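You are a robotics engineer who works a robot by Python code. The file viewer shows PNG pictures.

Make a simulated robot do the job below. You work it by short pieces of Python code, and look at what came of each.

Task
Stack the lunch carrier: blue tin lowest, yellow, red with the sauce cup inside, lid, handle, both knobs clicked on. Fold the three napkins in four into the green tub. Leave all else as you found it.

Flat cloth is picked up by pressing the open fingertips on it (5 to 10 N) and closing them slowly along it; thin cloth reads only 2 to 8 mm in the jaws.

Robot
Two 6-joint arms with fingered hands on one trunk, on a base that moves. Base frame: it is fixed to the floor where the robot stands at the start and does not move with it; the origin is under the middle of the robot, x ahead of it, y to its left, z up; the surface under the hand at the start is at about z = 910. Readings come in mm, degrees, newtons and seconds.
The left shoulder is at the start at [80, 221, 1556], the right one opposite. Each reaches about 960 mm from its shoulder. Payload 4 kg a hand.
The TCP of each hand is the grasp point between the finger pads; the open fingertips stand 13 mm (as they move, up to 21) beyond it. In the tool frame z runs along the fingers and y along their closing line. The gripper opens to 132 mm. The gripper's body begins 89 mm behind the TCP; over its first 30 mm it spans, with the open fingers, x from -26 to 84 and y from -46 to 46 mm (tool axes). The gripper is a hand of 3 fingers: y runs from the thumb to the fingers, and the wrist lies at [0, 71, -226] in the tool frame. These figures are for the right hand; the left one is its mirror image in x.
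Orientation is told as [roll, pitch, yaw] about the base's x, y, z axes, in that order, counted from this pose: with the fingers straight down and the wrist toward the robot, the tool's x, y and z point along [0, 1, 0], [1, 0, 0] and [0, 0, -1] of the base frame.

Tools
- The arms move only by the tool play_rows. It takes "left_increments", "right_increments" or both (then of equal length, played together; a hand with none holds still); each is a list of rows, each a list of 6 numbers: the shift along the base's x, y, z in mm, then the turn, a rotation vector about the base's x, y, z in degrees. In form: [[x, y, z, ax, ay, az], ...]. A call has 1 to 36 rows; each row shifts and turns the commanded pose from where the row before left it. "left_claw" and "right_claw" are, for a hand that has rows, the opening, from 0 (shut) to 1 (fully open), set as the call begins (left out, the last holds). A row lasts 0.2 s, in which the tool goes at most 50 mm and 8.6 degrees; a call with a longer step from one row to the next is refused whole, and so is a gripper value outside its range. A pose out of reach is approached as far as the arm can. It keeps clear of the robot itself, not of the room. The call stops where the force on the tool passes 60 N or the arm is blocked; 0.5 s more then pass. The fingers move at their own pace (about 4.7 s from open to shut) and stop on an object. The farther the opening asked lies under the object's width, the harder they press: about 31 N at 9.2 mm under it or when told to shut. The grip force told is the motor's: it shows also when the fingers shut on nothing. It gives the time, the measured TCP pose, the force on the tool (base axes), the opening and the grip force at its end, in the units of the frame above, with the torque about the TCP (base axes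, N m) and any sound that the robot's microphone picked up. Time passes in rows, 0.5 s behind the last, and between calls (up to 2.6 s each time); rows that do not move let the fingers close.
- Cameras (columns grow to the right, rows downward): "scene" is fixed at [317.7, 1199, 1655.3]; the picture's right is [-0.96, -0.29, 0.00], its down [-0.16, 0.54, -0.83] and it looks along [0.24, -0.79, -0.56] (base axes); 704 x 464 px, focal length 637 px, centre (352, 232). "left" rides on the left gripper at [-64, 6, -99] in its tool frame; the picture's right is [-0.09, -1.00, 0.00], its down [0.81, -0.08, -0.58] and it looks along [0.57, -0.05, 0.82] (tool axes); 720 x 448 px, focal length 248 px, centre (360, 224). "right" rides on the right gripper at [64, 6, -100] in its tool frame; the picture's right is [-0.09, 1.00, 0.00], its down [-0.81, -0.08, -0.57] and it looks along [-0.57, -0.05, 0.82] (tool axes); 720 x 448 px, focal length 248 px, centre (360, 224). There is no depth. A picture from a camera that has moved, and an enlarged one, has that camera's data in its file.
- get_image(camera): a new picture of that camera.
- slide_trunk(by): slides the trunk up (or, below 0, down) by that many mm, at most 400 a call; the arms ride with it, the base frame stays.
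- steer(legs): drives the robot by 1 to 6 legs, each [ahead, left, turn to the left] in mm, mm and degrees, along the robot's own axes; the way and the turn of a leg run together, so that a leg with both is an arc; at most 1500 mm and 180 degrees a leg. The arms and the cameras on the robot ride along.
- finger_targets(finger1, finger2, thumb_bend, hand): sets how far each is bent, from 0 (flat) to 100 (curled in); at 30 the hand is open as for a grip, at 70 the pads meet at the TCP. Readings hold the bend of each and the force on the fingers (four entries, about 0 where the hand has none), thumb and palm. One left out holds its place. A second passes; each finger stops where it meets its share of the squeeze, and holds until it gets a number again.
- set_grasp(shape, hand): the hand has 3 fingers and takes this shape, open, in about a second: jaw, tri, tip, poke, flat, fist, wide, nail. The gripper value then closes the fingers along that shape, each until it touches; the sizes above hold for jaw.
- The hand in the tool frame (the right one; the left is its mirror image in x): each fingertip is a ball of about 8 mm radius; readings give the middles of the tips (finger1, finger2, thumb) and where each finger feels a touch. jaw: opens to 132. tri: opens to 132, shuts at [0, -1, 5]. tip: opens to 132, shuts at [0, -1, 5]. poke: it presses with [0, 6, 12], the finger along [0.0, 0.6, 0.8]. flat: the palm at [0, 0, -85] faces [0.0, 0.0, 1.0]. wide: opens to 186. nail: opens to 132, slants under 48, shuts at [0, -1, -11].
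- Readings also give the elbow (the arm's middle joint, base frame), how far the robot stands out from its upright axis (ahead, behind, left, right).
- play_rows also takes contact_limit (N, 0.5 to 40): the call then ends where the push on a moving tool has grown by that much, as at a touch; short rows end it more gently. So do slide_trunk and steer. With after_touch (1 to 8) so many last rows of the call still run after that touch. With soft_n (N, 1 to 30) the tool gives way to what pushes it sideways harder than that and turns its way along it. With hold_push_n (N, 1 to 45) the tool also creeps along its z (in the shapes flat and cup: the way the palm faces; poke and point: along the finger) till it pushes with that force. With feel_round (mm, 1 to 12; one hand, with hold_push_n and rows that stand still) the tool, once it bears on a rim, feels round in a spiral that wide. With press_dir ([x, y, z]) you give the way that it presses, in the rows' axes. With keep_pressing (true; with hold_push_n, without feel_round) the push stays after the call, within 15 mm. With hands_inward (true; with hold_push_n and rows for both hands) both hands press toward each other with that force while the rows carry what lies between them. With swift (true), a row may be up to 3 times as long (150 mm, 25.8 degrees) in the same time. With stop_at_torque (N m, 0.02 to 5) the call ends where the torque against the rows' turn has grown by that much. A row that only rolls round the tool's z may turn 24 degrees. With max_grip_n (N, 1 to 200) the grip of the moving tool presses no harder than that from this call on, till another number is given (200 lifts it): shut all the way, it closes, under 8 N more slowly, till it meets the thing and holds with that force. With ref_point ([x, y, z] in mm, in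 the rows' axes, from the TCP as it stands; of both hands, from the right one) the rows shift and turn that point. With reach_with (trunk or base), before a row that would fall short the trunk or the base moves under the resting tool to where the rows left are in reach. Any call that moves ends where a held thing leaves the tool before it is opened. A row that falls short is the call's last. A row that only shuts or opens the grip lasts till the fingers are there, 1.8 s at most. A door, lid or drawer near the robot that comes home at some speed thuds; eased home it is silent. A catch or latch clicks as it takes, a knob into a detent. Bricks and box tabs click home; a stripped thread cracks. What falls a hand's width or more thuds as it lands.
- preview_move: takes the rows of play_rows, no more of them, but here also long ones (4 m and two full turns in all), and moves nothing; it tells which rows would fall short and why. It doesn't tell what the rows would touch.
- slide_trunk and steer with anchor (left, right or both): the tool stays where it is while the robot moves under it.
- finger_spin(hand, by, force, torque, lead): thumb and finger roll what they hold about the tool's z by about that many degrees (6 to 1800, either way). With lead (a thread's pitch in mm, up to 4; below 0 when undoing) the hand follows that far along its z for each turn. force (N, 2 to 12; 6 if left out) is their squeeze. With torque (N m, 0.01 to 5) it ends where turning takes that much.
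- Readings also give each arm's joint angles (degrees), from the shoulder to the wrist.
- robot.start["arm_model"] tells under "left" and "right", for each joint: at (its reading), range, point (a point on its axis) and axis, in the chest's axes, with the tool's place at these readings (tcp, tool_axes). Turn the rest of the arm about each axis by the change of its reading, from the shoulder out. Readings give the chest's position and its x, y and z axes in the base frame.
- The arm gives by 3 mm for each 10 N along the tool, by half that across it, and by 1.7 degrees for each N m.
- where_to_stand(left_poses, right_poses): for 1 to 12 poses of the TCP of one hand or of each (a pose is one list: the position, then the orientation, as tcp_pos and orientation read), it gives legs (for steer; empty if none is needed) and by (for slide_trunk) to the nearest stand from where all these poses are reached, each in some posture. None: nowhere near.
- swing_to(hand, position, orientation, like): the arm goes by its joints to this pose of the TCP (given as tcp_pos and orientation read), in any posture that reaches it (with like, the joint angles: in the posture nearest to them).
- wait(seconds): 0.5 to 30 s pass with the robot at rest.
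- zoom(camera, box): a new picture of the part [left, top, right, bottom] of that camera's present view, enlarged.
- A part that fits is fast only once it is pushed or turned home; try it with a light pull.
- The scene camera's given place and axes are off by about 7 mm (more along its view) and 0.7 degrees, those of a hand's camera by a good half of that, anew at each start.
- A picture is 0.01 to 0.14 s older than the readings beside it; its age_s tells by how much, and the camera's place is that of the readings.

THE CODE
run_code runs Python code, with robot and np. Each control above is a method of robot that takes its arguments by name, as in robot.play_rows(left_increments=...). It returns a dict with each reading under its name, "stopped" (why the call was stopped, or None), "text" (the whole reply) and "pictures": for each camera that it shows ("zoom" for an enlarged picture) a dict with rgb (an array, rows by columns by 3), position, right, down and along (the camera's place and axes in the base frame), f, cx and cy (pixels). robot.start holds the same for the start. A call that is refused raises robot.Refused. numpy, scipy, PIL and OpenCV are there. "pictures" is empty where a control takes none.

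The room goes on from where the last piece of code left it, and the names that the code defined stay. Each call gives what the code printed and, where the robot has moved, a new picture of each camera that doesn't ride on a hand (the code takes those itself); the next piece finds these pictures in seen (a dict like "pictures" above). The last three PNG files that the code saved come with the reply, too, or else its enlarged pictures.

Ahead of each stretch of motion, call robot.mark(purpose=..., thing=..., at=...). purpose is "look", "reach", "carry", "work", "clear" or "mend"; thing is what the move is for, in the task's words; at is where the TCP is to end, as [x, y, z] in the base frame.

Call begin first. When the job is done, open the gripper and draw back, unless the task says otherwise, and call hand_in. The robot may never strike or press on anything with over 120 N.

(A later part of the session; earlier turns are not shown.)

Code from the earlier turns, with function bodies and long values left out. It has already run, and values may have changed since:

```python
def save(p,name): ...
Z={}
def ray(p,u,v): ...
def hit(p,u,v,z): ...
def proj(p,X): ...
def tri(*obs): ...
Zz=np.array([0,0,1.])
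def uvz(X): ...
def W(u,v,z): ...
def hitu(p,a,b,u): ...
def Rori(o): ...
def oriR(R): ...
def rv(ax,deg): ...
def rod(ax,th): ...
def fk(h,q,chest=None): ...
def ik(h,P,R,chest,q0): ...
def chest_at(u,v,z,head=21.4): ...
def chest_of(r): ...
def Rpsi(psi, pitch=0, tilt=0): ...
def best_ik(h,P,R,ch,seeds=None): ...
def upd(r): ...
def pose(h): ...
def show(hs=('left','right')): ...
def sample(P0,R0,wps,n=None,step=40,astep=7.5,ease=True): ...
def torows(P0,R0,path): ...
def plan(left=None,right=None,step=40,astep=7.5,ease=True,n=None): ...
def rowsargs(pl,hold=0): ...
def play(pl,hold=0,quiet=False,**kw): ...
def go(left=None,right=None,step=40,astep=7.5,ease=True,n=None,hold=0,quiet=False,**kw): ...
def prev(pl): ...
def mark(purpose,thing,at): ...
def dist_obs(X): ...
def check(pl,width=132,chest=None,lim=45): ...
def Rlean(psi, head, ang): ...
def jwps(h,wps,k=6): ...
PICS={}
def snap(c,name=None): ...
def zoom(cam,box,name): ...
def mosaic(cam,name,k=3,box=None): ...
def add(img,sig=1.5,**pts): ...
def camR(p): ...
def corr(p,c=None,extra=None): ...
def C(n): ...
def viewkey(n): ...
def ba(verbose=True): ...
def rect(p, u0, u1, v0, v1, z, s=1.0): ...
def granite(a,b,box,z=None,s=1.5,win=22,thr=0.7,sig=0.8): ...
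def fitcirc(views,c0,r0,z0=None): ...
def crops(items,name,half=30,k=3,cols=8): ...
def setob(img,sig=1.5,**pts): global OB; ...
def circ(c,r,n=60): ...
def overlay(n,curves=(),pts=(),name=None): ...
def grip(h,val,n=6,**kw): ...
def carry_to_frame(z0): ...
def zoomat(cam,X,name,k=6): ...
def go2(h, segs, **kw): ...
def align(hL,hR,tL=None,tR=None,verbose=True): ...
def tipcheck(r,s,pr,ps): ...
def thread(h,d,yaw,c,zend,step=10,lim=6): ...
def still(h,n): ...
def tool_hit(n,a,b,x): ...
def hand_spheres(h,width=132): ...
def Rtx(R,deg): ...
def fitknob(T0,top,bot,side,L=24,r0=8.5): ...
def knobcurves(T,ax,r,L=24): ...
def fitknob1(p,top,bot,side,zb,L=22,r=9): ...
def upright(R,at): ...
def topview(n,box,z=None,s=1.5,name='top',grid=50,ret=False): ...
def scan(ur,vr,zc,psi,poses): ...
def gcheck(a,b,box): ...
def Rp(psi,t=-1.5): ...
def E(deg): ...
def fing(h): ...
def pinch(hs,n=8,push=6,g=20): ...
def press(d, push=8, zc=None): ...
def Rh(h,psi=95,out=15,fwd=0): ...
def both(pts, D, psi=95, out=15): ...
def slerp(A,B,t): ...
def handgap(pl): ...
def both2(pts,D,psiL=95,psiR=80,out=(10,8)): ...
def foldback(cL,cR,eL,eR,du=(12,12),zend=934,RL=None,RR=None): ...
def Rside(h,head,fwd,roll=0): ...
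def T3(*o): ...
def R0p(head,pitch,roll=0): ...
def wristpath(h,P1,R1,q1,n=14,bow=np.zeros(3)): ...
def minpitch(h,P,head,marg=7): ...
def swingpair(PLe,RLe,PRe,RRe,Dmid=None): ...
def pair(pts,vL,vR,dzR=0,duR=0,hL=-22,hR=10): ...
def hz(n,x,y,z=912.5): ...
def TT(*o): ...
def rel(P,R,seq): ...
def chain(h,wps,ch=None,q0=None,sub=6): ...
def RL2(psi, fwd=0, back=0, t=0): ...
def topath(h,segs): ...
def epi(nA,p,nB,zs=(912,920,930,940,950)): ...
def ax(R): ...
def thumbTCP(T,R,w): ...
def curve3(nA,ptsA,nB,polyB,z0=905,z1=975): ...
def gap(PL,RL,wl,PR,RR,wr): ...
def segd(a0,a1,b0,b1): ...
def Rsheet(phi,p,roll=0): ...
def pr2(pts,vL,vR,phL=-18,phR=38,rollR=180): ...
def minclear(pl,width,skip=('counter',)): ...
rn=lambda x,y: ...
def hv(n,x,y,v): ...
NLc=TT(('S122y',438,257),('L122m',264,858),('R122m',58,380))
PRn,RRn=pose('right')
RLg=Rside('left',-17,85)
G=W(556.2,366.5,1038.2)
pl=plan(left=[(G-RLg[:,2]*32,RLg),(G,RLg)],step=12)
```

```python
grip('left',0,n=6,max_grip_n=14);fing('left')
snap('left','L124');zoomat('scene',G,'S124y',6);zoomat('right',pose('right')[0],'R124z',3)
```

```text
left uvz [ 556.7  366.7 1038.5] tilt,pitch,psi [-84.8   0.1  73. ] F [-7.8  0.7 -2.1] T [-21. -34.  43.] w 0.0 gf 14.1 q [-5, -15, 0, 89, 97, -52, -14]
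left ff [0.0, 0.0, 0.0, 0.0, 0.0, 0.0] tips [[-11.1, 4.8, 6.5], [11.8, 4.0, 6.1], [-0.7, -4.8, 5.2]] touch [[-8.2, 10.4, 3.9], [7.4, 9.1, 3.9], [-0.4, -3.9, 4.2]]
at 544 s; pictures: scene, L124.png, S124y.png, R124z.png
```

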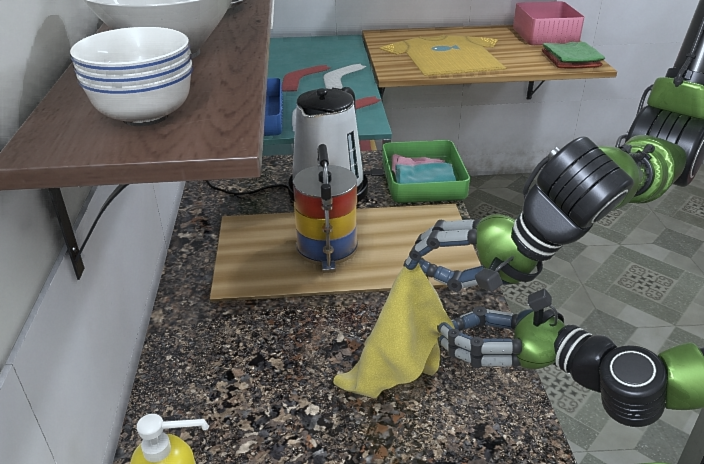

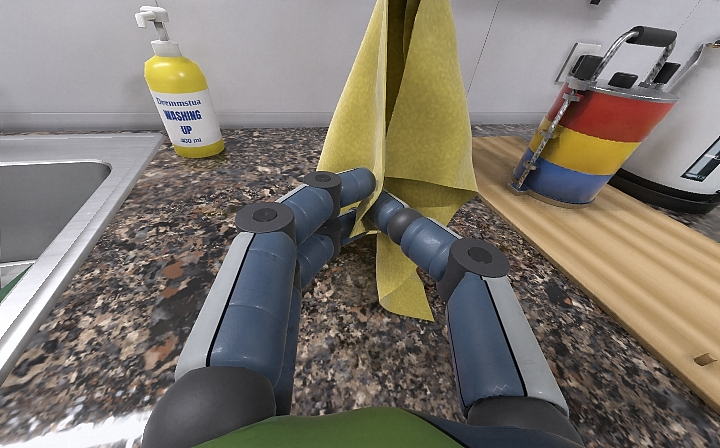

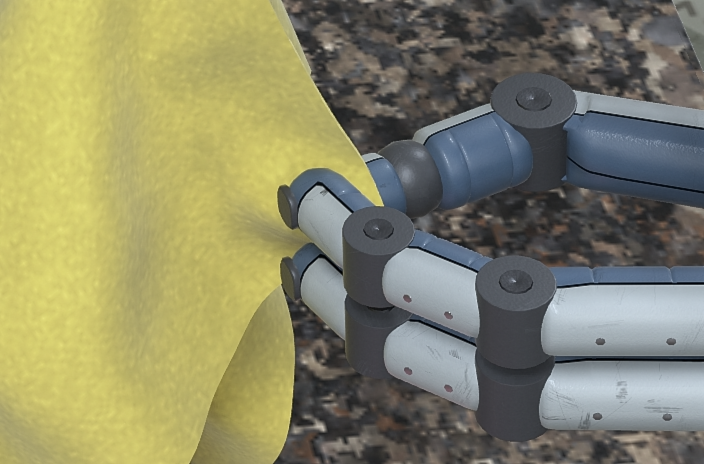

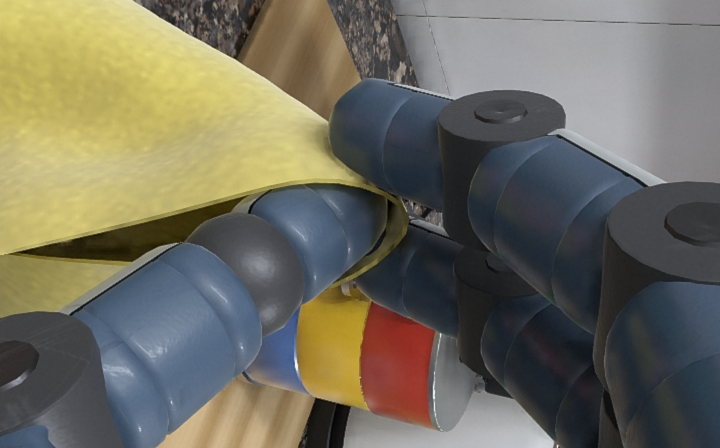

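```python
PLn,RLn=pose('left');PRn,RRn=pose('right');print(np.linalg.norm(PLn-PRn))
L1=[(W(562,392,1050),R0p(-24,83,-75)),(W(572,412,1090),R0p(-32,76,-40)),(W(585,418,1140),Rsheet(-34,70))]
R1=[(W(598,335,1140),R0p(-2,67)),(W(594,318,1128),R0p(22,69)),(W(590,308,1112),R0p(34,72,15))]
pl1=plan(left=L1,right=R1,step=20,astep=7.5)
print([round(np.linalg.norm(a[0]-b[0])) for a,b in zip(pl1['left'],pl1['right'])],[gap(P,R,0,P2,R2,0)[0] for (P,R),(P2,R2) in zip(pl1['left'],pl1['right'])])
check(pl1,0)
P,R=R1[-1];zR=R[:,2]
rr=[(P,R),(P-zR*2,R),(P-zR*7,R),(P-zR*17,R),(P-zR*32-Zz*2,R)]
PWr,RWr=W(505,290,1035),Rside('right',35,88)
rr+=sample(*rr[-1],[(W(525,280,1085),R0p(35,80,50)),(PWr,RWr)],12,ease=True)
PH,RH=W(610,395,1250),R0p(4,78)
ll=[L1[-1]]*3+sample(*L1[-1],[(W(598,410,1200),R0p(-18,75)),(PH,RH)],14,ease=True)
pl={'left':pl1['left']+ll,'right':pl1['right']+rr};check(pl,24);print([gap(P,R,0,P2,R2,24)[0] for (P,R),(P2,R2) in zip(ll,rr)]);prev(pl)
```

```text
119.10642300060903
[118, 116, 113, 110, 107, 104, 102, 101, 101, 102, 105, 110, 114] [22, 20, 21, 24, 15, 9, 8, 13, 24, 39, 52, 66, 71]
left 13 rows; joint margin 27 err 0.0 q [4, -6, 0, 117, 27, -88, -28] {}
right 13 rows; joint margin 14 err 0.0 q [-17, -3, 0, 109, 19, -78, -8] {}
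left 30 rows; joint margin 18 err 0.0 q [-25, 0, 0, 127, -18, -93, 23] {}
right 30 rows; joint margin 14 err 0.0 q [-5, -13, 0, 84, 95, -71, -18] {}
[70, 70, 72, 77, 81, 81, 85, 91, 98, 104, 110, 118, 127, 138, 150, 164, 172]
every row is in reach
left fingertips at the last pose, as now bent (base frame): [[435.0, 582.0, 1253.0], [425.0, 604.0, 1253.0], [427.0, 592.0, 1244.0]]
right fingertips at the last pose, as now bent (base frame): [[371.0, 458.0, 1047.0], [370.0, 457.0, 1023.0], [363.0, 462.0, 1035.0]]
at 544 s; pictures: scene
```

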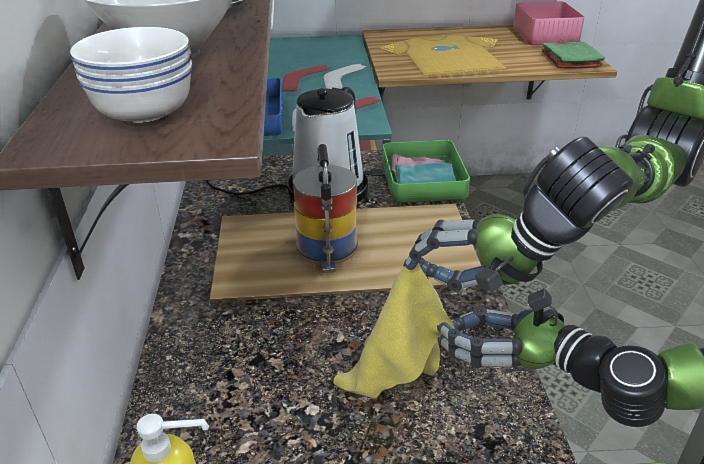

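```python
best=None
for dz1,h1,h2,dz2,r2 in [(0,-28,-38,-20,-50),(0,-32,-42,-25,-45),(-3,-30,-42,-30,-55),(0,-32,-45,-20,-35)]:
    L1=[(W(562,392,1042+dz1),R0p(h1,84,-80)),(W(572,412,1090+dz2),R0p(h2,78,r2)),(W(585,418,1140),Rsheet(-36,70))]
    R1=[(W(598,335,1142),R0p(2,67)),(W(594,320,1130),R0p(28,68)),(W(590,308,1112),R0p(36,72,15))]
    p=plan(left=L1,right=R1,step=20,astep=7.5)
    g=[gap(P,R,0,P2,R2,0)[0] for (P,R),(P2,R2) in zip(p['left'],p['right'])];D=[round(np.linalg.norm(a[0]-b[0])) for a,b in zip(p['left'],p['right'])]
    print(g,max(D))
    if max(D)<=120 and (best is None or min(g)>best[0]): best=(min(g),p,L1,R1)
_,pl1,L1,R1=best;check(pl1,0)
```

```text
[25, 29, 38, 34, 30, 29, 30, 35, 43, 56, 61, 67, 72] 121
[25, 29, 39, 38, 36, 37, 39, 43, 48, 55, 62, 61, 66, 72] 121
[25, 30, 40, 40, 37, 36, 38, 41, 45, 53, 61, 62, 67, 72] 124
[25, 30, 39, 38, 37, 39, 43, 47, 53, 61, 63, 61, 66, 72] 122
Traceback (most recent call last):
  File "code228", line 10, in <module>
    _,pl1,L1,R1=best;check(pl1,0)
    ^^^^^^^^^^^
TypeError: cannot unpack non-iterable NoneType object
at 544 s; pictures: none, as the robot has not moved
```

```python
L1=[(W(563,390,1045),R0p(-32,84,-80)),(W(572,411,1070),R0p(-44,78,-38)),(W(585,418,1140),Rsheet(-36,70))]
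R1=[(W(597,336,1138),R0p(2,67)),(W(594,322,1127),R0p(28,68)),(W(590,308,1112),R0p(36,72,15))]
pl1=plan(left=L1,right=R1,step=20,astep=7.5)
g=[gap(P,R,0,P2,R2,0)[0] for (P,R),(P2,R2) in zip(pl1['left'],pl1['right'])];D=[round(np.linalg.norm(a[0]-b[0])) for a,b in zip(pl1['left'],pl1['right'])];print(g,D)
assert min(g)>18 and max(D)<=119
P,R=R1[-1];zR=R[:,2]
rr=[(P,R),(P-zR*2,R),(P-zR*7,R),(P-zR*17,R),(P-zR*32-Zz*2,R)]
rr+=sample(*rr[-1],[(W(525,280,1085),R0p(35,80,50)),(PWr,RWr)],12,ease=True)
ll=[L1[-1]]*3+sample(*L1[-1],[(W(598,410,1200),R0p(-18,75)),(PH,RH)],14,ease=True)
check({'left':pl1['left']+ll,'right':pl1['right']+rr},24)
mark('carry','yellow napkin',PH)
r=play(pl1)
snap('left','L125');zoomat('scene',W(600,340,1040),'S125z',2.3)
```

```text
[23, 26, 33, 31, 29, 31, 34, 39, 46, 55, 59, 59, 66, 72] [118, 117, 116, 114, 112, 111, 110, 108, 107, 105, 101, 102, 108, 114]
left 31 rows; joint margin 18 err 0.0 q [-25, 0, 0, 127, -18, -93, 23] {}
right 31 rows; joint margin 14 err 0.0 q [-5, -13, 0, 84, 95, -71, -18] {}
left uvz [ 584.4  417.4 1139.8] tilt,pitch,psi [-36.3 -70.2   0.3] F [-7.2  0.9  2.5] T [14. -9. 44.] w 0.0 gf 13.7 q [5, -6, 0, 117, 29, -89, -30]
right uvz [ 589.3  308.5 1112. ] tilt,pitch,psi [ 39.2 -66.8  -5.6] F [-3.5 -2.5 -3.4] T [ 44. -63. -16.] w 0.0 gf 9.5 q [-17, -3, 0, 110, 20, -79, -10]
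at 548 s; pictures: scene, L125.png, S125z.png
```

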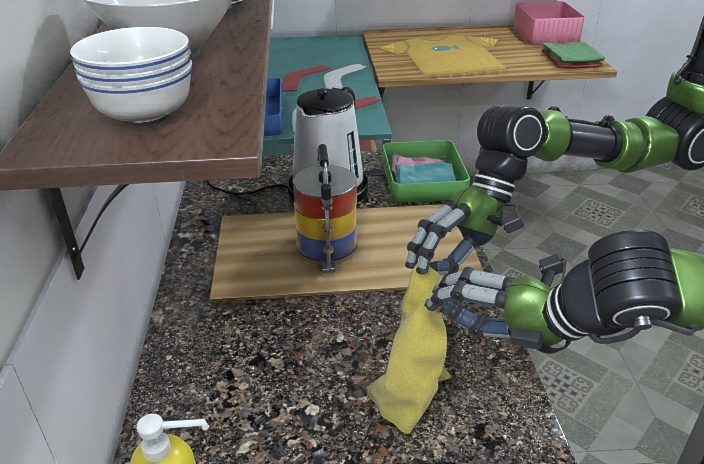

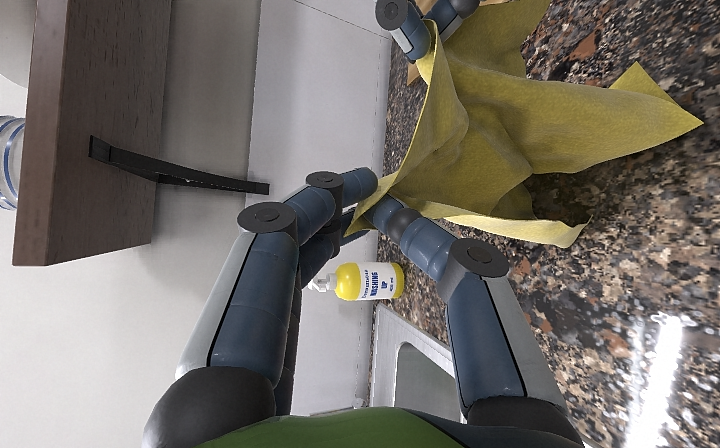

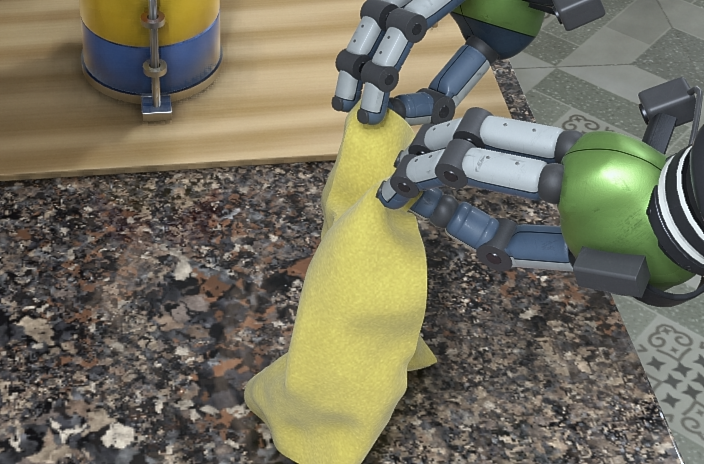

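```python
r=play({'left':ll,'right':rr},right_claw=0.21,hold=4)
snap('left','L126');snap('right','R126');mosaic('scene','S126m',5,(335,195,475,425));save(PICS['S126m'],'S126m.png')
```

```text
left uvz [ 610.2  395.  1250. ] tilt,pitch,psi [  1.4 -78.1   2.6] F [-4.7  1.1  3.5] T [-12.  37. -35.] w 0.0 gf 14.1 q [-25, 0, 0, 128, -18, -93, 23]
right uvz [ 504.9  289.1 1035.1] tilt,pitch,psi [ 88.    0.2 -54.8] F [-6.7 -4.2 -5.9] T [ 55. -75. -56.] w 29.8 gf 0.0 q [-5, -14, 0, 85, 95, -71, -18]
at 554 s; pictures: scene, L126.png, R126.png, S126m.png
```

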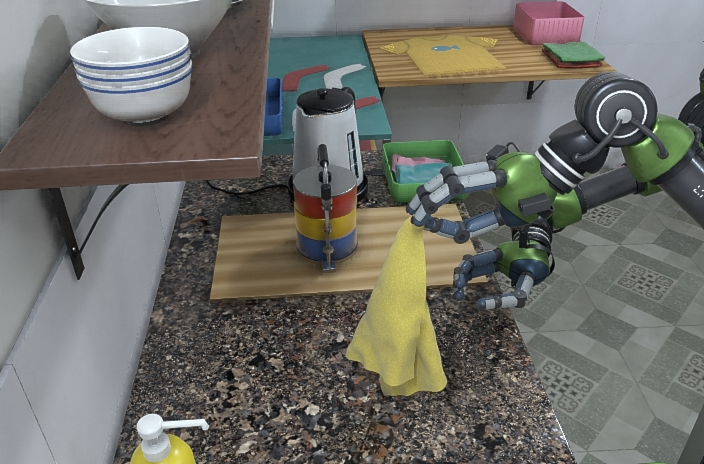

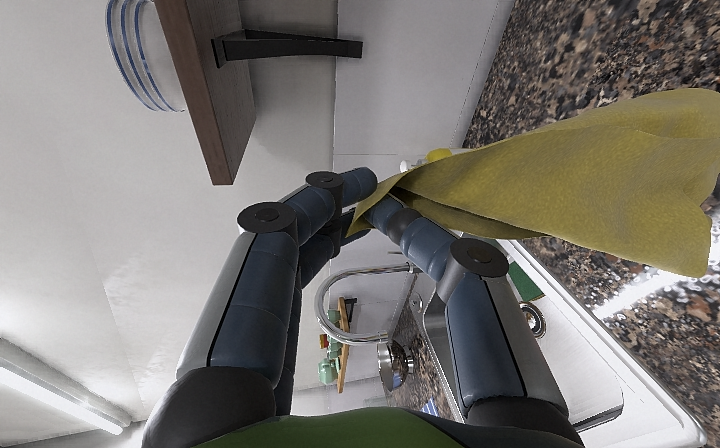

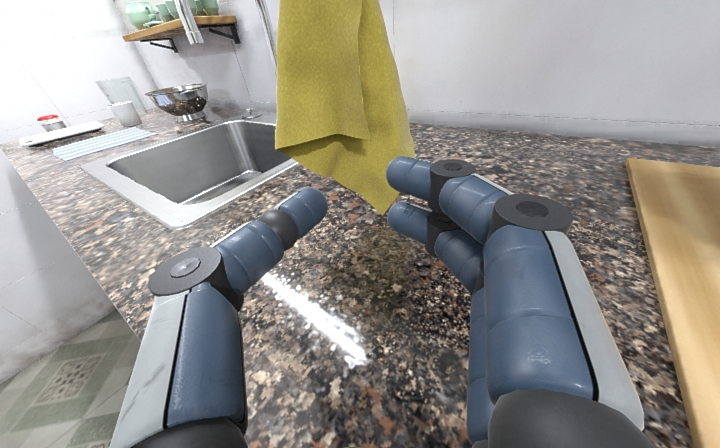

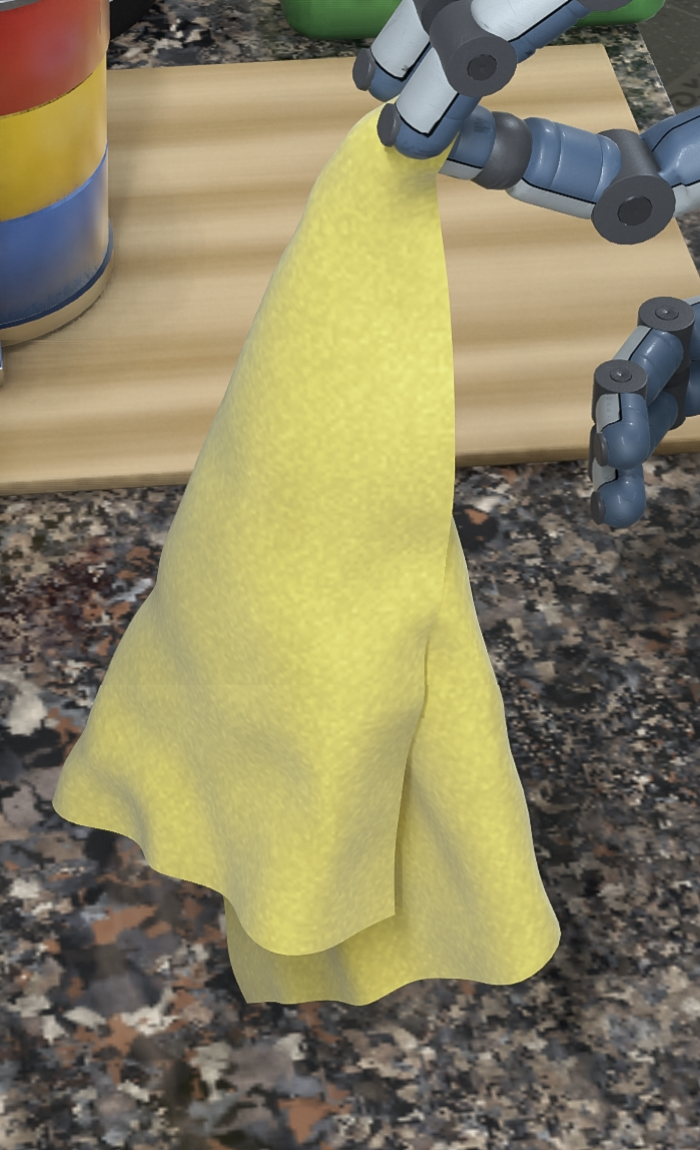

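```python
mosaic('right','R126m',5,(260,0,440,220));save(PICS['R126m'],'R126m.png')
mosaic('left','L126m',3,(340,70,720,300));save(PICS['L126m'],'L126m.png')
PLn,RLn=pose('left')
for z in (1000,1010,1020,1030,1040):
    X=hit(C('R126'),367,139,z);print(np.round(uvz(X)),round(np.linalg.norm(X-PLn)),np.round(proj(C('L126m'),X)),np.round(proj(C('S126m'),X)))
```

```text
[ 669.  397. 1000.] 257 [846. 271.] [172. 899.]
[ 645.  380. 1010.] 243 [961. 251.] [254. 821.]
[ 620.  363. 1020.] 232 [1121.  223.] [335. 744.]
[ 596.  346. 1030.] 226 [1357.  181.] [413. 669.]
[ 572.  328. 1040.] 224 [1741.  113.] [490. 596.]
at 554 s; pictures: R126m.png, L126m.png
```

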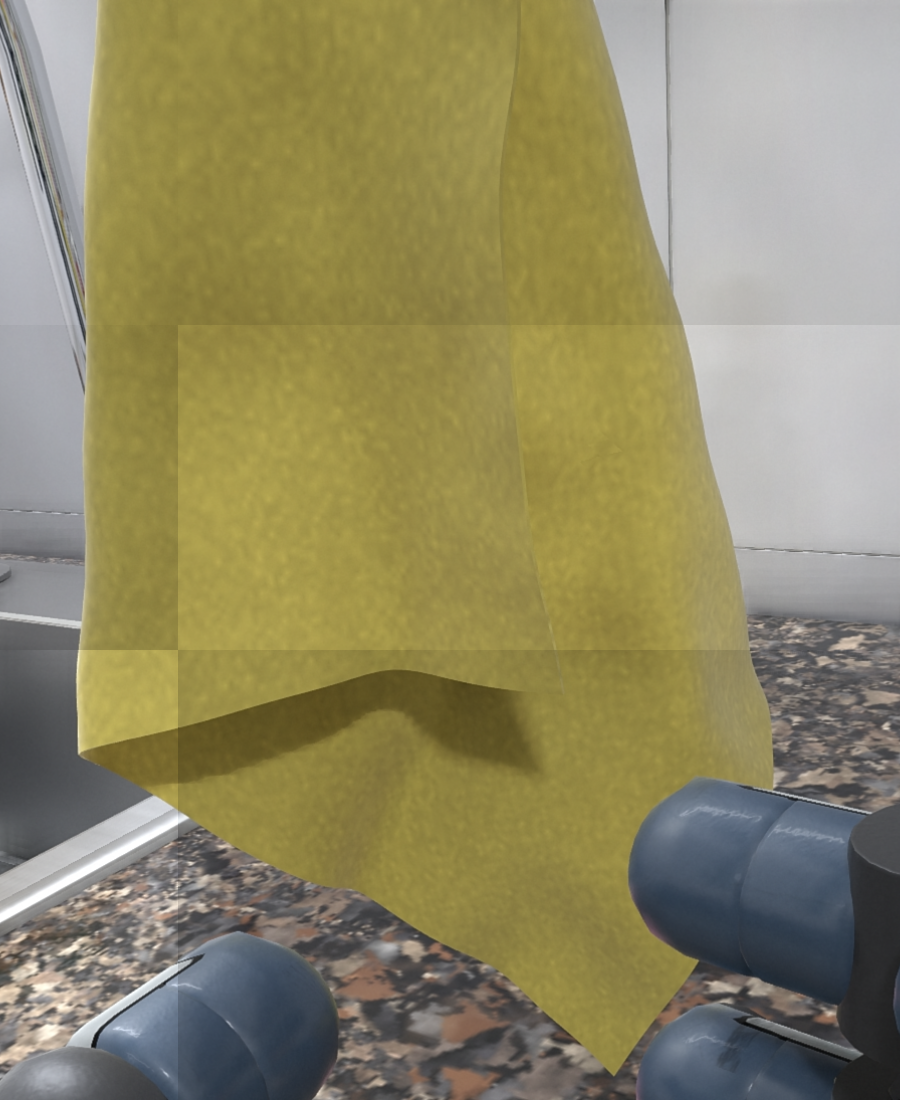

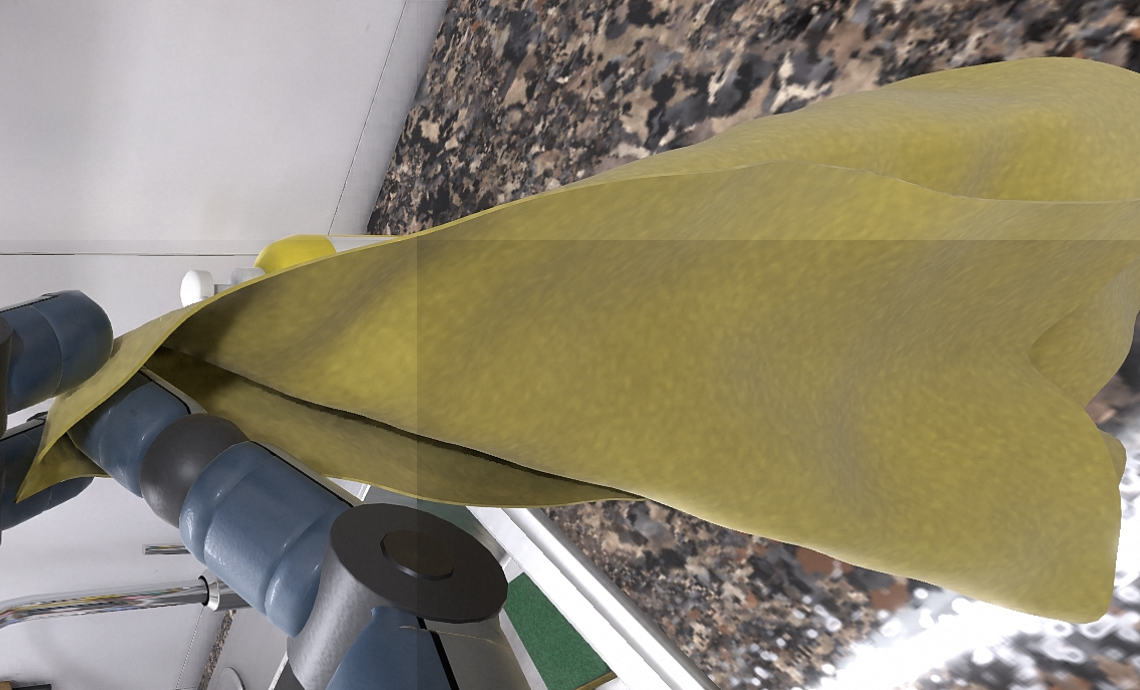

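```python
PH,RH=W(622,400,1256),R0p(-52,78,8)
pl=plan(left=[(PH,RH)],step=20,astep=5);check(pl,0,lim=80)
mark('carry','yellow napkin',PH)
r=play(pl,hold=5)
snap('left','L127');snap('right','R127');mosaic('scene','S127m',5,(335,195,475,425));save(PICS['S127m'],'S127m.png')
```

```text
left 13 rows; joint margin 17 err 0.0 q [6, 8, 0, 119, 28, -98, -50] {}
left uvz [ 622.1  400.2 1256.1] tilt,pitch,psi [ 33.1 -75.6 -86.1] F [-8.   1.3  4.3] T [40.  8. 68.] w 0.0 gf 14.7 q [6, 8, 0, 120, 28, -98, -50]
at 558 s; pictures: scene, L127.png, R127.png, S127m.png
```

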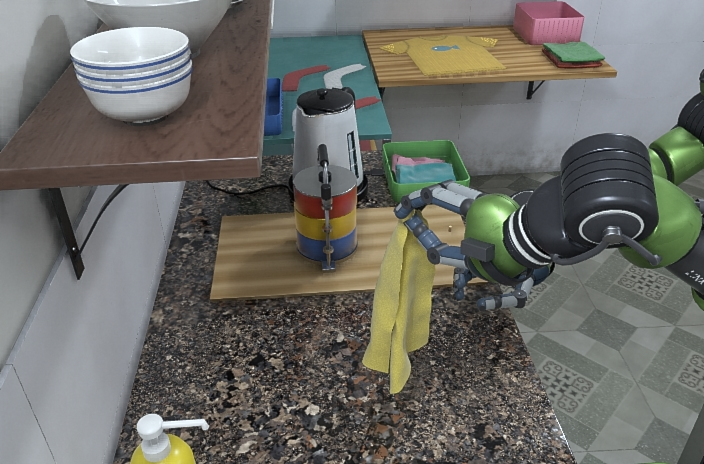

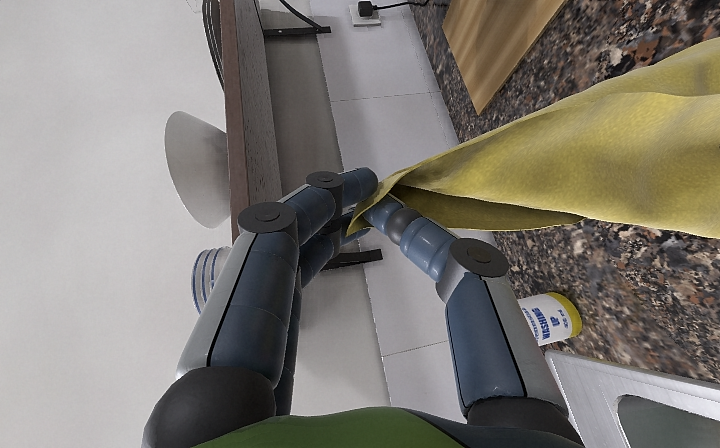

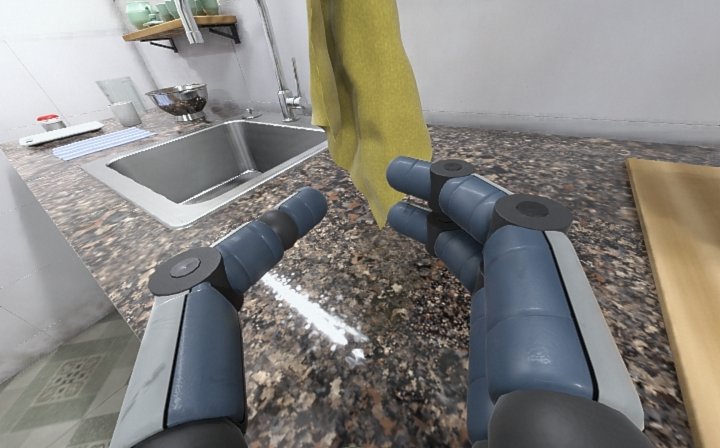

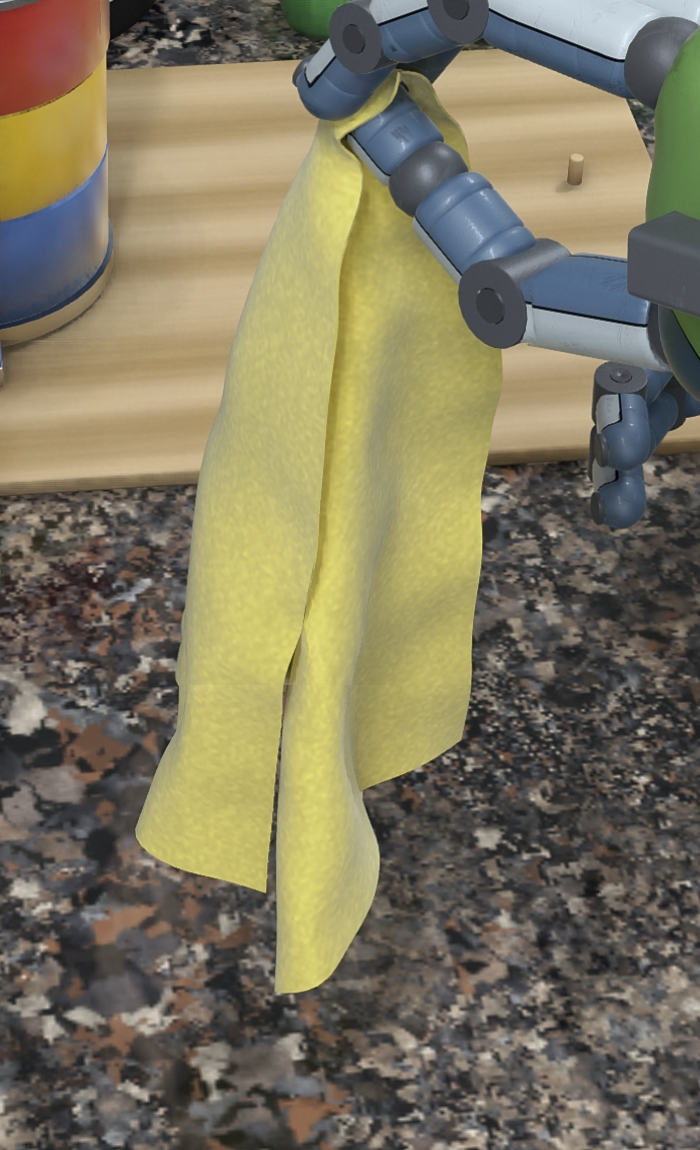

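```python
mosaic('right','R127m',6,(295,0,445,170));save(PICS['R127m'],'R127m.png')
zoomat('scene',W(585,380,1040),'S127y',6)
PLn,RLn=pose('left')
for z in (1010,1020,1030,1040):
    X=hit(C('S127m'),461,740,z);print(np.round(uvz(X)),round(np.linalg.norm(X-PLn)),np.round(proj(C('R127m'),X)))
```

```text
[ 583.  354. 1010.] 253 [ 341. 1001.]
[ 585.  364. 1020.] 242 [286. 916.]
[ 588.  374. 1030.] 230 [230. 832.]
[ 590.  384. 1040.] 219 [175. 748.]
at 558 s; pictures: R127m.png, S127y.png
```

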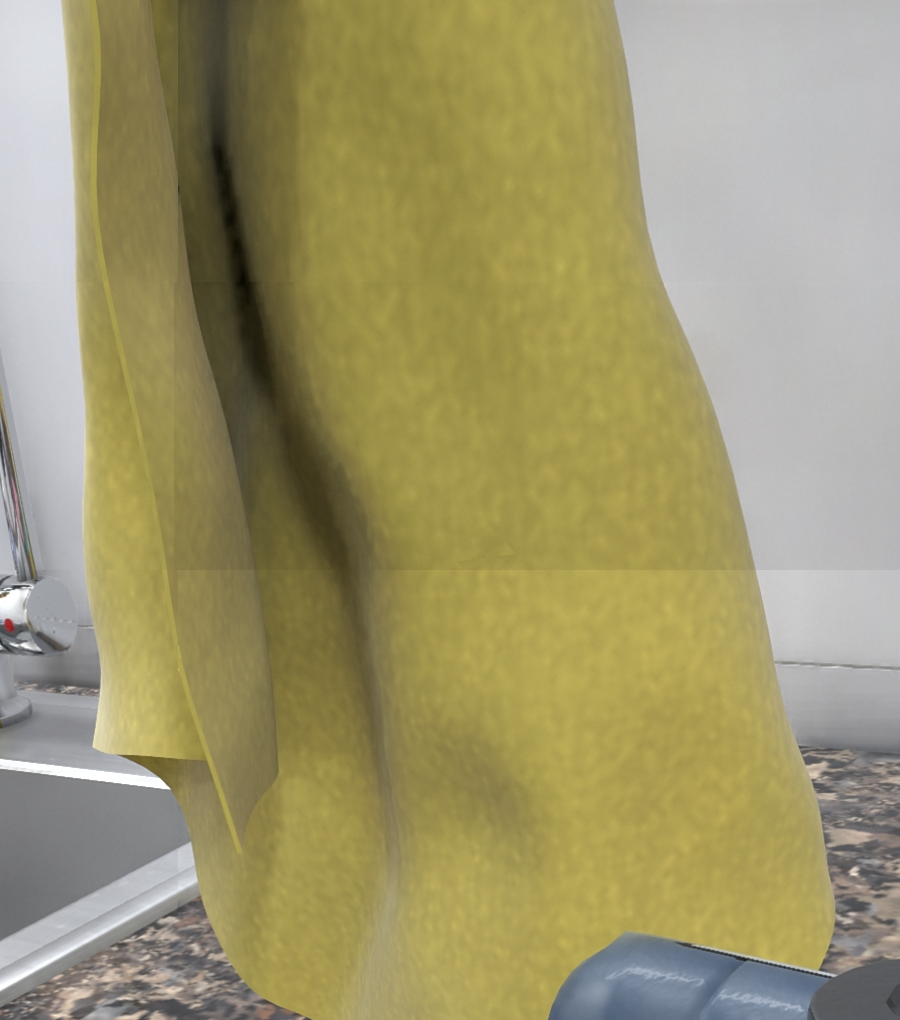

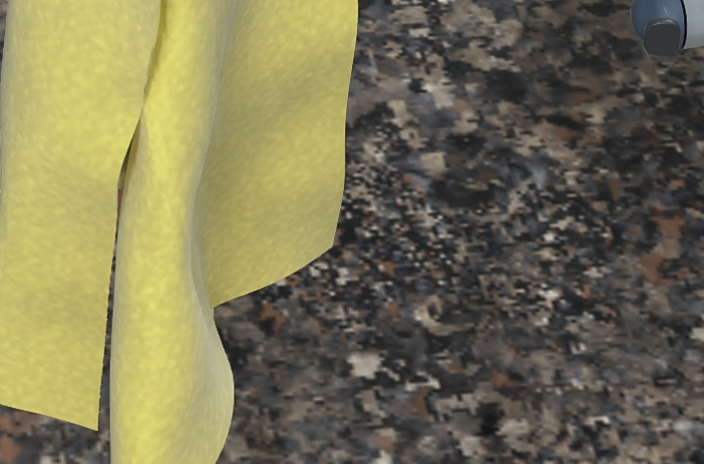

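```python
NRc=TT(('S127y',333,246),('R127m',240,852))
print('up');curve3('S127y',[(340,210),(345,170),(347,120),(355,50)],'R127m',[(240,852),(205,745),(178,660),(160,540),(130,390),(100,260),(93,160),(98,50)],1000,1150)
print('side');curve3('S127y',[(305,264),(275,282),(245,294),(213,307)],'R127m',[(240,852),(255,810),(277,778)],1000,1060)
```

```text
[ 586.7  372.1 1027.8] [0.2 0.2]
up
(340, 210) [ 586.8  376.1 1043. ] px 0.6
(345, 170) [ 586.9  378.  1057. ] px 1.8
(347, 120) [ 587.3  378.1 1072. ] px 0.4
(355, 50) [ 586.9  378.9 1093. ] px 1.9
side
(305, 264) [ 594.2  377.2 1028. ] px 1.5
(275, 282) [ 601.7  381.7 1027.5] px 1.7
(245, 294) [ 609.1  385.2 1028. ] px 0.8
(213, 307) [ 616.9  388.6 1028. ] px 6.8
at 558 s; pictures: none, as the robot has not moved
```

```python
RRg=Rside('right',29,95);G=W(601.4,384.5,1043.5)-RRg[:,2]*3-RRg[:,1]*2
mark('reach','yellow napkin',G)
pl=plan(right=[(G-RRg[:,2]*62,RRg),(G-RRg[:,2]*28,RRg),(G,RRg)],step=15);check(pl,26);print([gap(PLn,RLn,0,P,R,26)[0] for P,R in pl['right']])
r=play(pl,right_claw=0.19,hold=1)
snap('right','R128');zoomat('scene',G,'S128y',6);snap('left','L128')
```

```text
right 11 rows; joint margin 46 err 0.0 q [-22, 4, 0, 64, 113, -53, -35] {}
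[226, 217, 208, 200, 192, 185, 178, 173, 169, 165, 160]
right uvz [ 597.8  385.1 1042.6] tilt,pitch,psi [ 94.8  -0.1 -60.9] F [-6.6 -3.6 -6.4] T [ 45. -75. -50.] w 25.2 gf 0.0 q [-22, 3, 0, 65, 113, -53, -34]
at 561 s; pictures: scene, R128.png, S128y.png, L128.png
```

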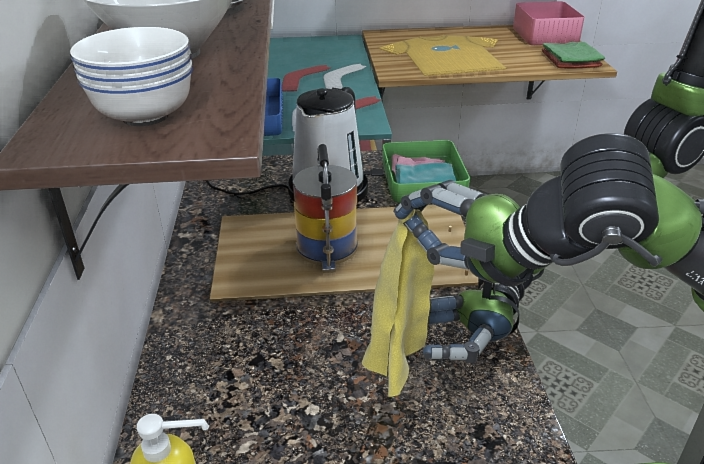

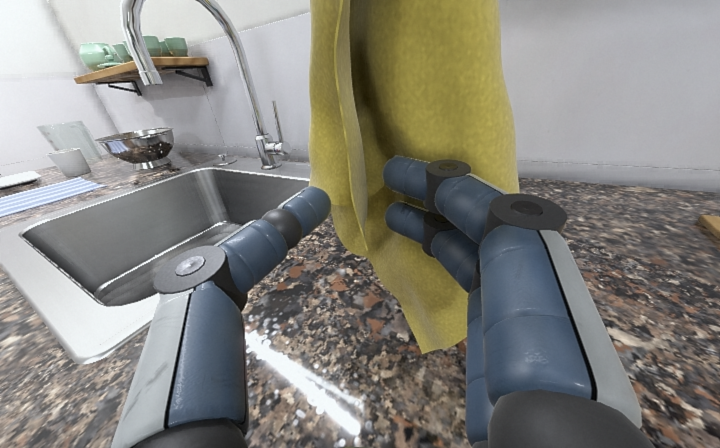

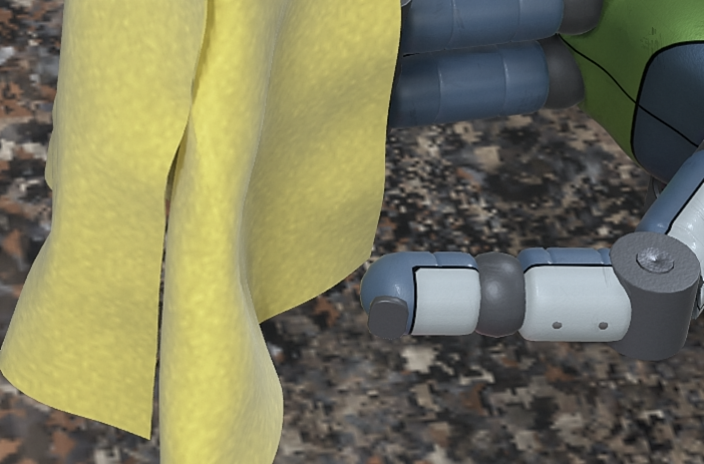

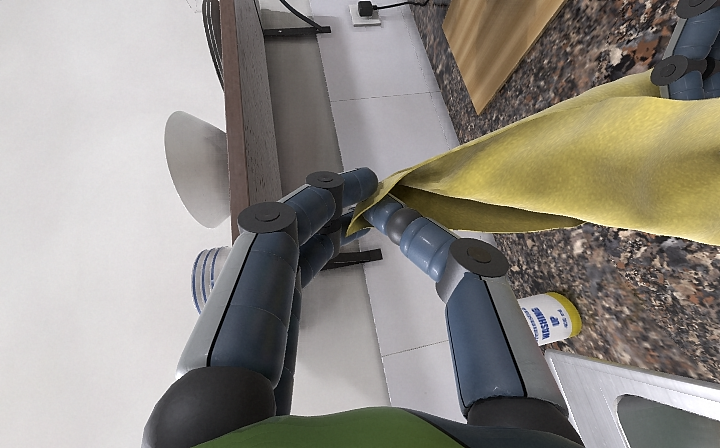

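```python
zoom('right',[300,130,440,270],'R128z');PICS['R128z']=Z['R128z']
X=TT(('R128',367,249),('S128y',369,257));P,R=pose('right');print(R.T@(X-P))
```

```text
[ 591.   377.7 1027.4] [1.2 1.2]
[-14.4   3.1 -10.9]
at 562 s; pictures: R128z.png
```

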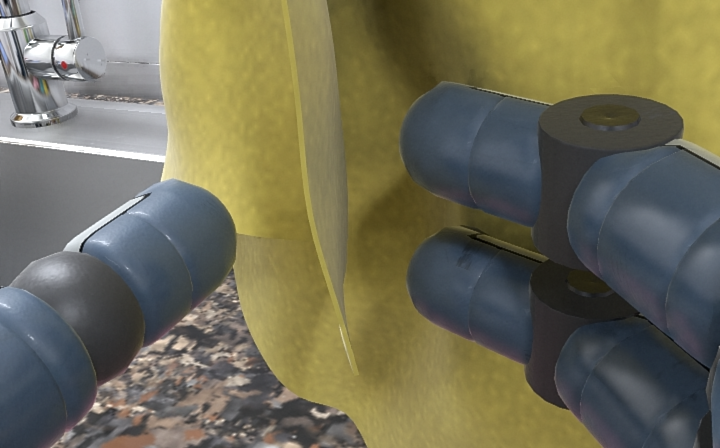

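```python
grip('right',0,n=6,max_grip_n=10);fing('right')
snap('right','R129');zoomat('scene',G,'S129y',6)
print(np.linalg.norm(pose('left')[0]-pose('right')[0]))
def pr3(pts,vL,vR,phL=-26,phR=14):
    return dict(left=[(W(u,vL,z),Rsheet(phL,p)) for u,z,p in pts],right=[(W(u,vR,z),Rsheet(phR,p)) for u,z,p in pts])
e=pr3([(492,1184,66)],424,208)
sw=swingpair(*e['left'][0],*e['right'][0])
pl=plan(**sw,step=22,astep=6.5);check(pl,0);print(handgap(pl),[round(np.linalg.norm(a[0]-b[0])) for a,b in zip(pl['left'],pl['right'])]);prev(pl)
```

```text
right uvz [ 598.1  385.1 1042.6] tilt,pitch,psi [ 94.8  -0.1 -60.9] F [-7.1 -3.5 -5.7] T [ 39. -66. -56.] w 0.0 gf 9.8 q [-22, 3, 0, 65, 113, -53, -34]
right ff [0.0, 0.0, 0.1, 0.0, 0.0, 0.1] tips [[12.7, 4.0, 7.5], [-12.2, 2.3, 6.0], [-0.2, -8.4, 5.5]] touch [[15.7, 31.3, 14.5], None, None]
215.39440568408457
left 15 rows; joint margin 9 err 0.0 q [1, -19, 0, 138, 20, -96, -15] {}
right 15 rows; joint margin 8 err 0.0 q [-19, -18, 0, 139, 3, -94, 7] {}
121 [214, 212, 211, 209, 208, 207, 206, 206, 206, 207, 208, 210, 212, 215, 216]
every row is in reach
left fingertips at the last pose, as now bent (base frame): [[310.0, 562.0, 1187.0], [311.0, 585.0, 1183.0], [306.0, 572.0, 1177.0]]
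right fingertips at the last pose, as now bent (base frame): [[382.0, 387.0, 1187.0], [394.0, 367.0, 1183.0], [383.0, 375.0, 1175.0]]
at 565 s; pictures: scene, R129.png, S129y.png
```

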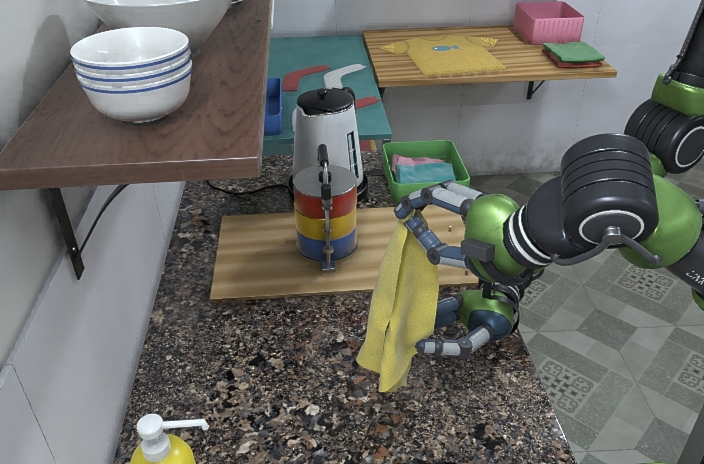

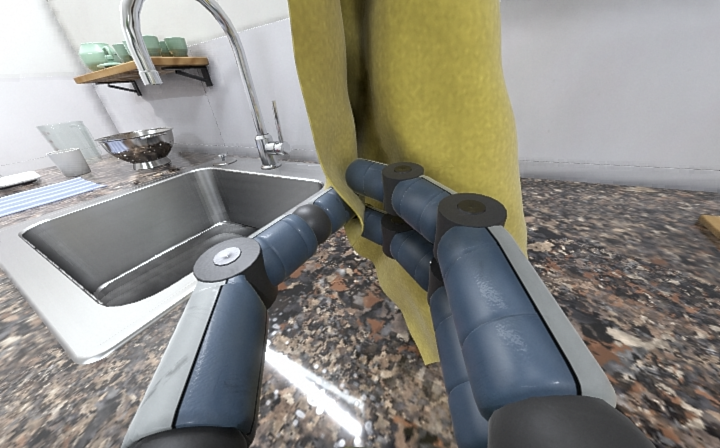

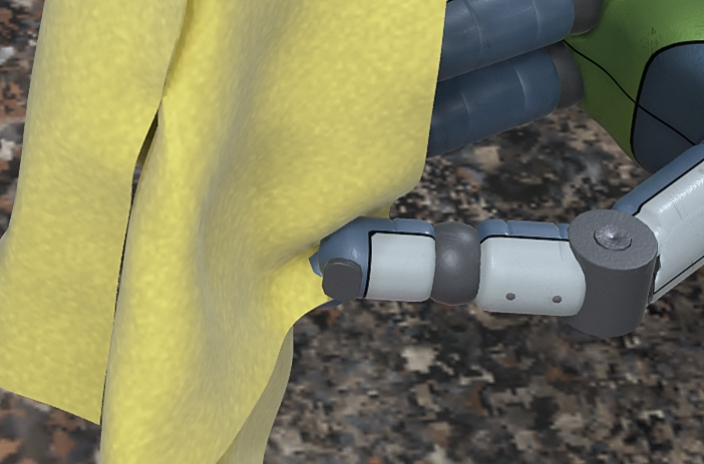

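```python
mark('work','yellow napkin',W(492,424,1184))
r=play(pl,hold=4)
snap('left','L130');snap('right','R130');zoomat('scene',W(500,315,1070),'S130z',1.8)
```

```text
left uvz [ 491.5  424.1 1183.6] tilt,pitch,psi [-26.3 -65.9   0.5] F [-6.5  1.4  3.7] T [14.  2. 18.] w 0.0 gf 13.8 q [0, -19, 0, 139, 20, -96, -15]
right uvz [ 492.5  208.1 1184.8] tilt,pitch,psi [ 14.4 -66.3  -0.4] F [-2.3 -4.7 -3.9] T [ 53. -68.  39.] w 0.0 gf 10.2 q [-19, -18, 0, 139, 3, -94, 7]
at 569 s; pictures: scene, L130.png, R130.png, S130z.png
```

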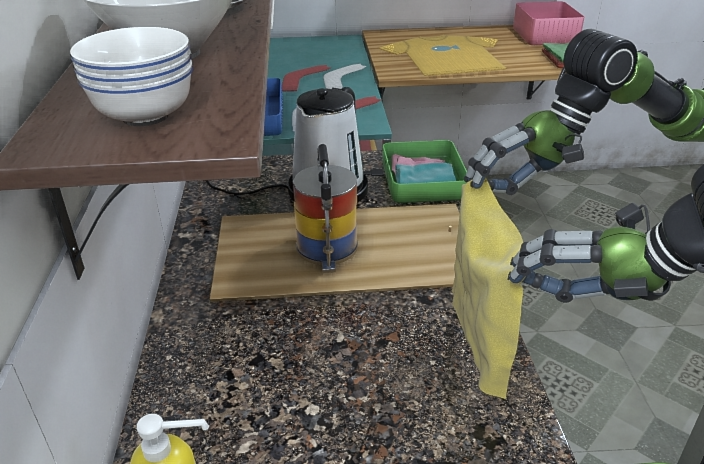

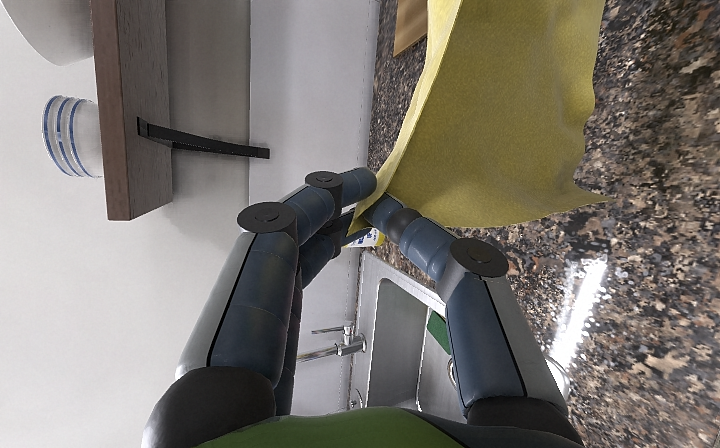

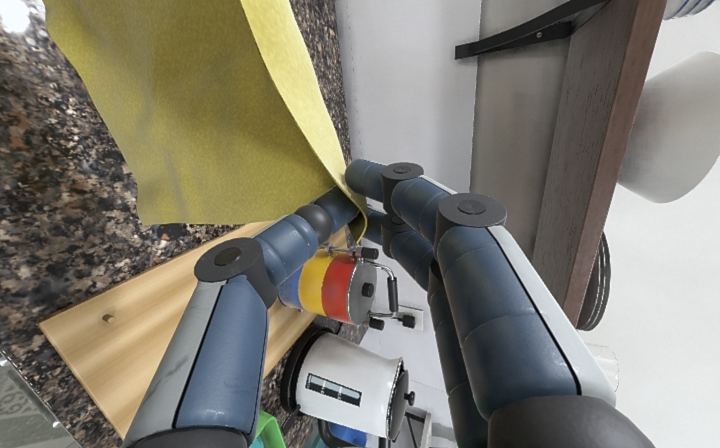

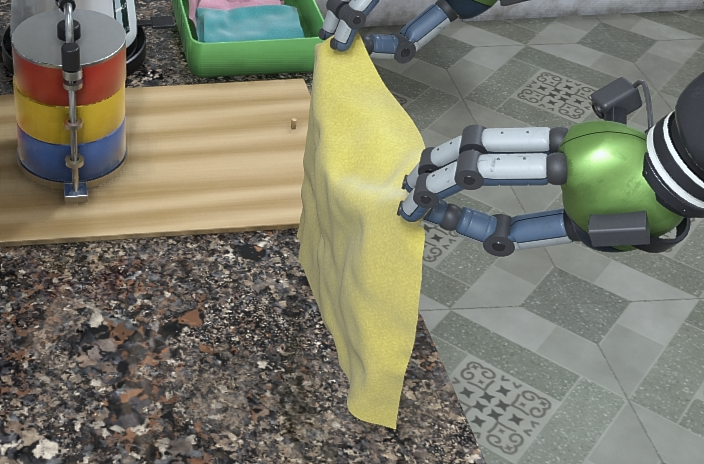

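```python
mark('work','yellow napkin',W(592,426,986))
a=pr3([(497,1168,64),(520,1143,61),(595,1092,55),(670,1040,48),(700,1016,45)],426.5,205.5)
p1=plan(**a,step=20)
b=pr3([(674,1027,45),(630,1018,44),(592,986,42)],426.5,205.5)
p2={h:sample(*p1[h][-1],b[h],9,ease=True) for h in b}
pl={h:p1[h]+p2[h] for h in p1};check(pl,0);mc=minclear(pl,0);print(handgap(pl),mc);prev(pl)
assert mc[0]>35
r=play(pl,hold=2)
snap('left','L131');snap('right','R131');zoomat('scene',W(600,310,930),'S131z',2.5)
```

```text
left 24 rows; joint margin 11 err 0.0 q [1, 4, 0, 91, 20, -96, -16] {}
right 24 rows; joint margin 10 err 0.0 q [-11, 4, 0, 93, 10, -94, 2] {}
124 (92, 'right', 23, 'board')
every row is in reach
left fingertips at the last pose, as now bent (base frame): [[404.0, 601.0, 989.0], [403.0, 624.0, 981.0], [396.0, 610.0, 979.0]]
right fingertips at the last pose, as now bent (base frame): [[475.0, 421.0, 986.0], [486.0, 400.0, 980.0], [473.0, 407.0, 978.0]]
left uvz [592.2 426.1 985.5] tilt,pitch,psi [-25.8 -42.   -0.2] F [-5.9  1.1  3.6] T [  7. -36.  21.] w 0.0 gf 13.6 q [1, 3, 0, 92, 20, -96, -15]
right uvz [591.3 205.6 985.3] tilt,pitch,psi [ 14.2 -42.    0.2] F [-1.6 -4.4 -3. ] T [ 66. -48.  19.] w 0.0 gf 9.9 q [-10, 3, 0, 94, 10, -94, 1]
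at 575 s; pictures: scene, L131.png, R131.png, S131z.png
```

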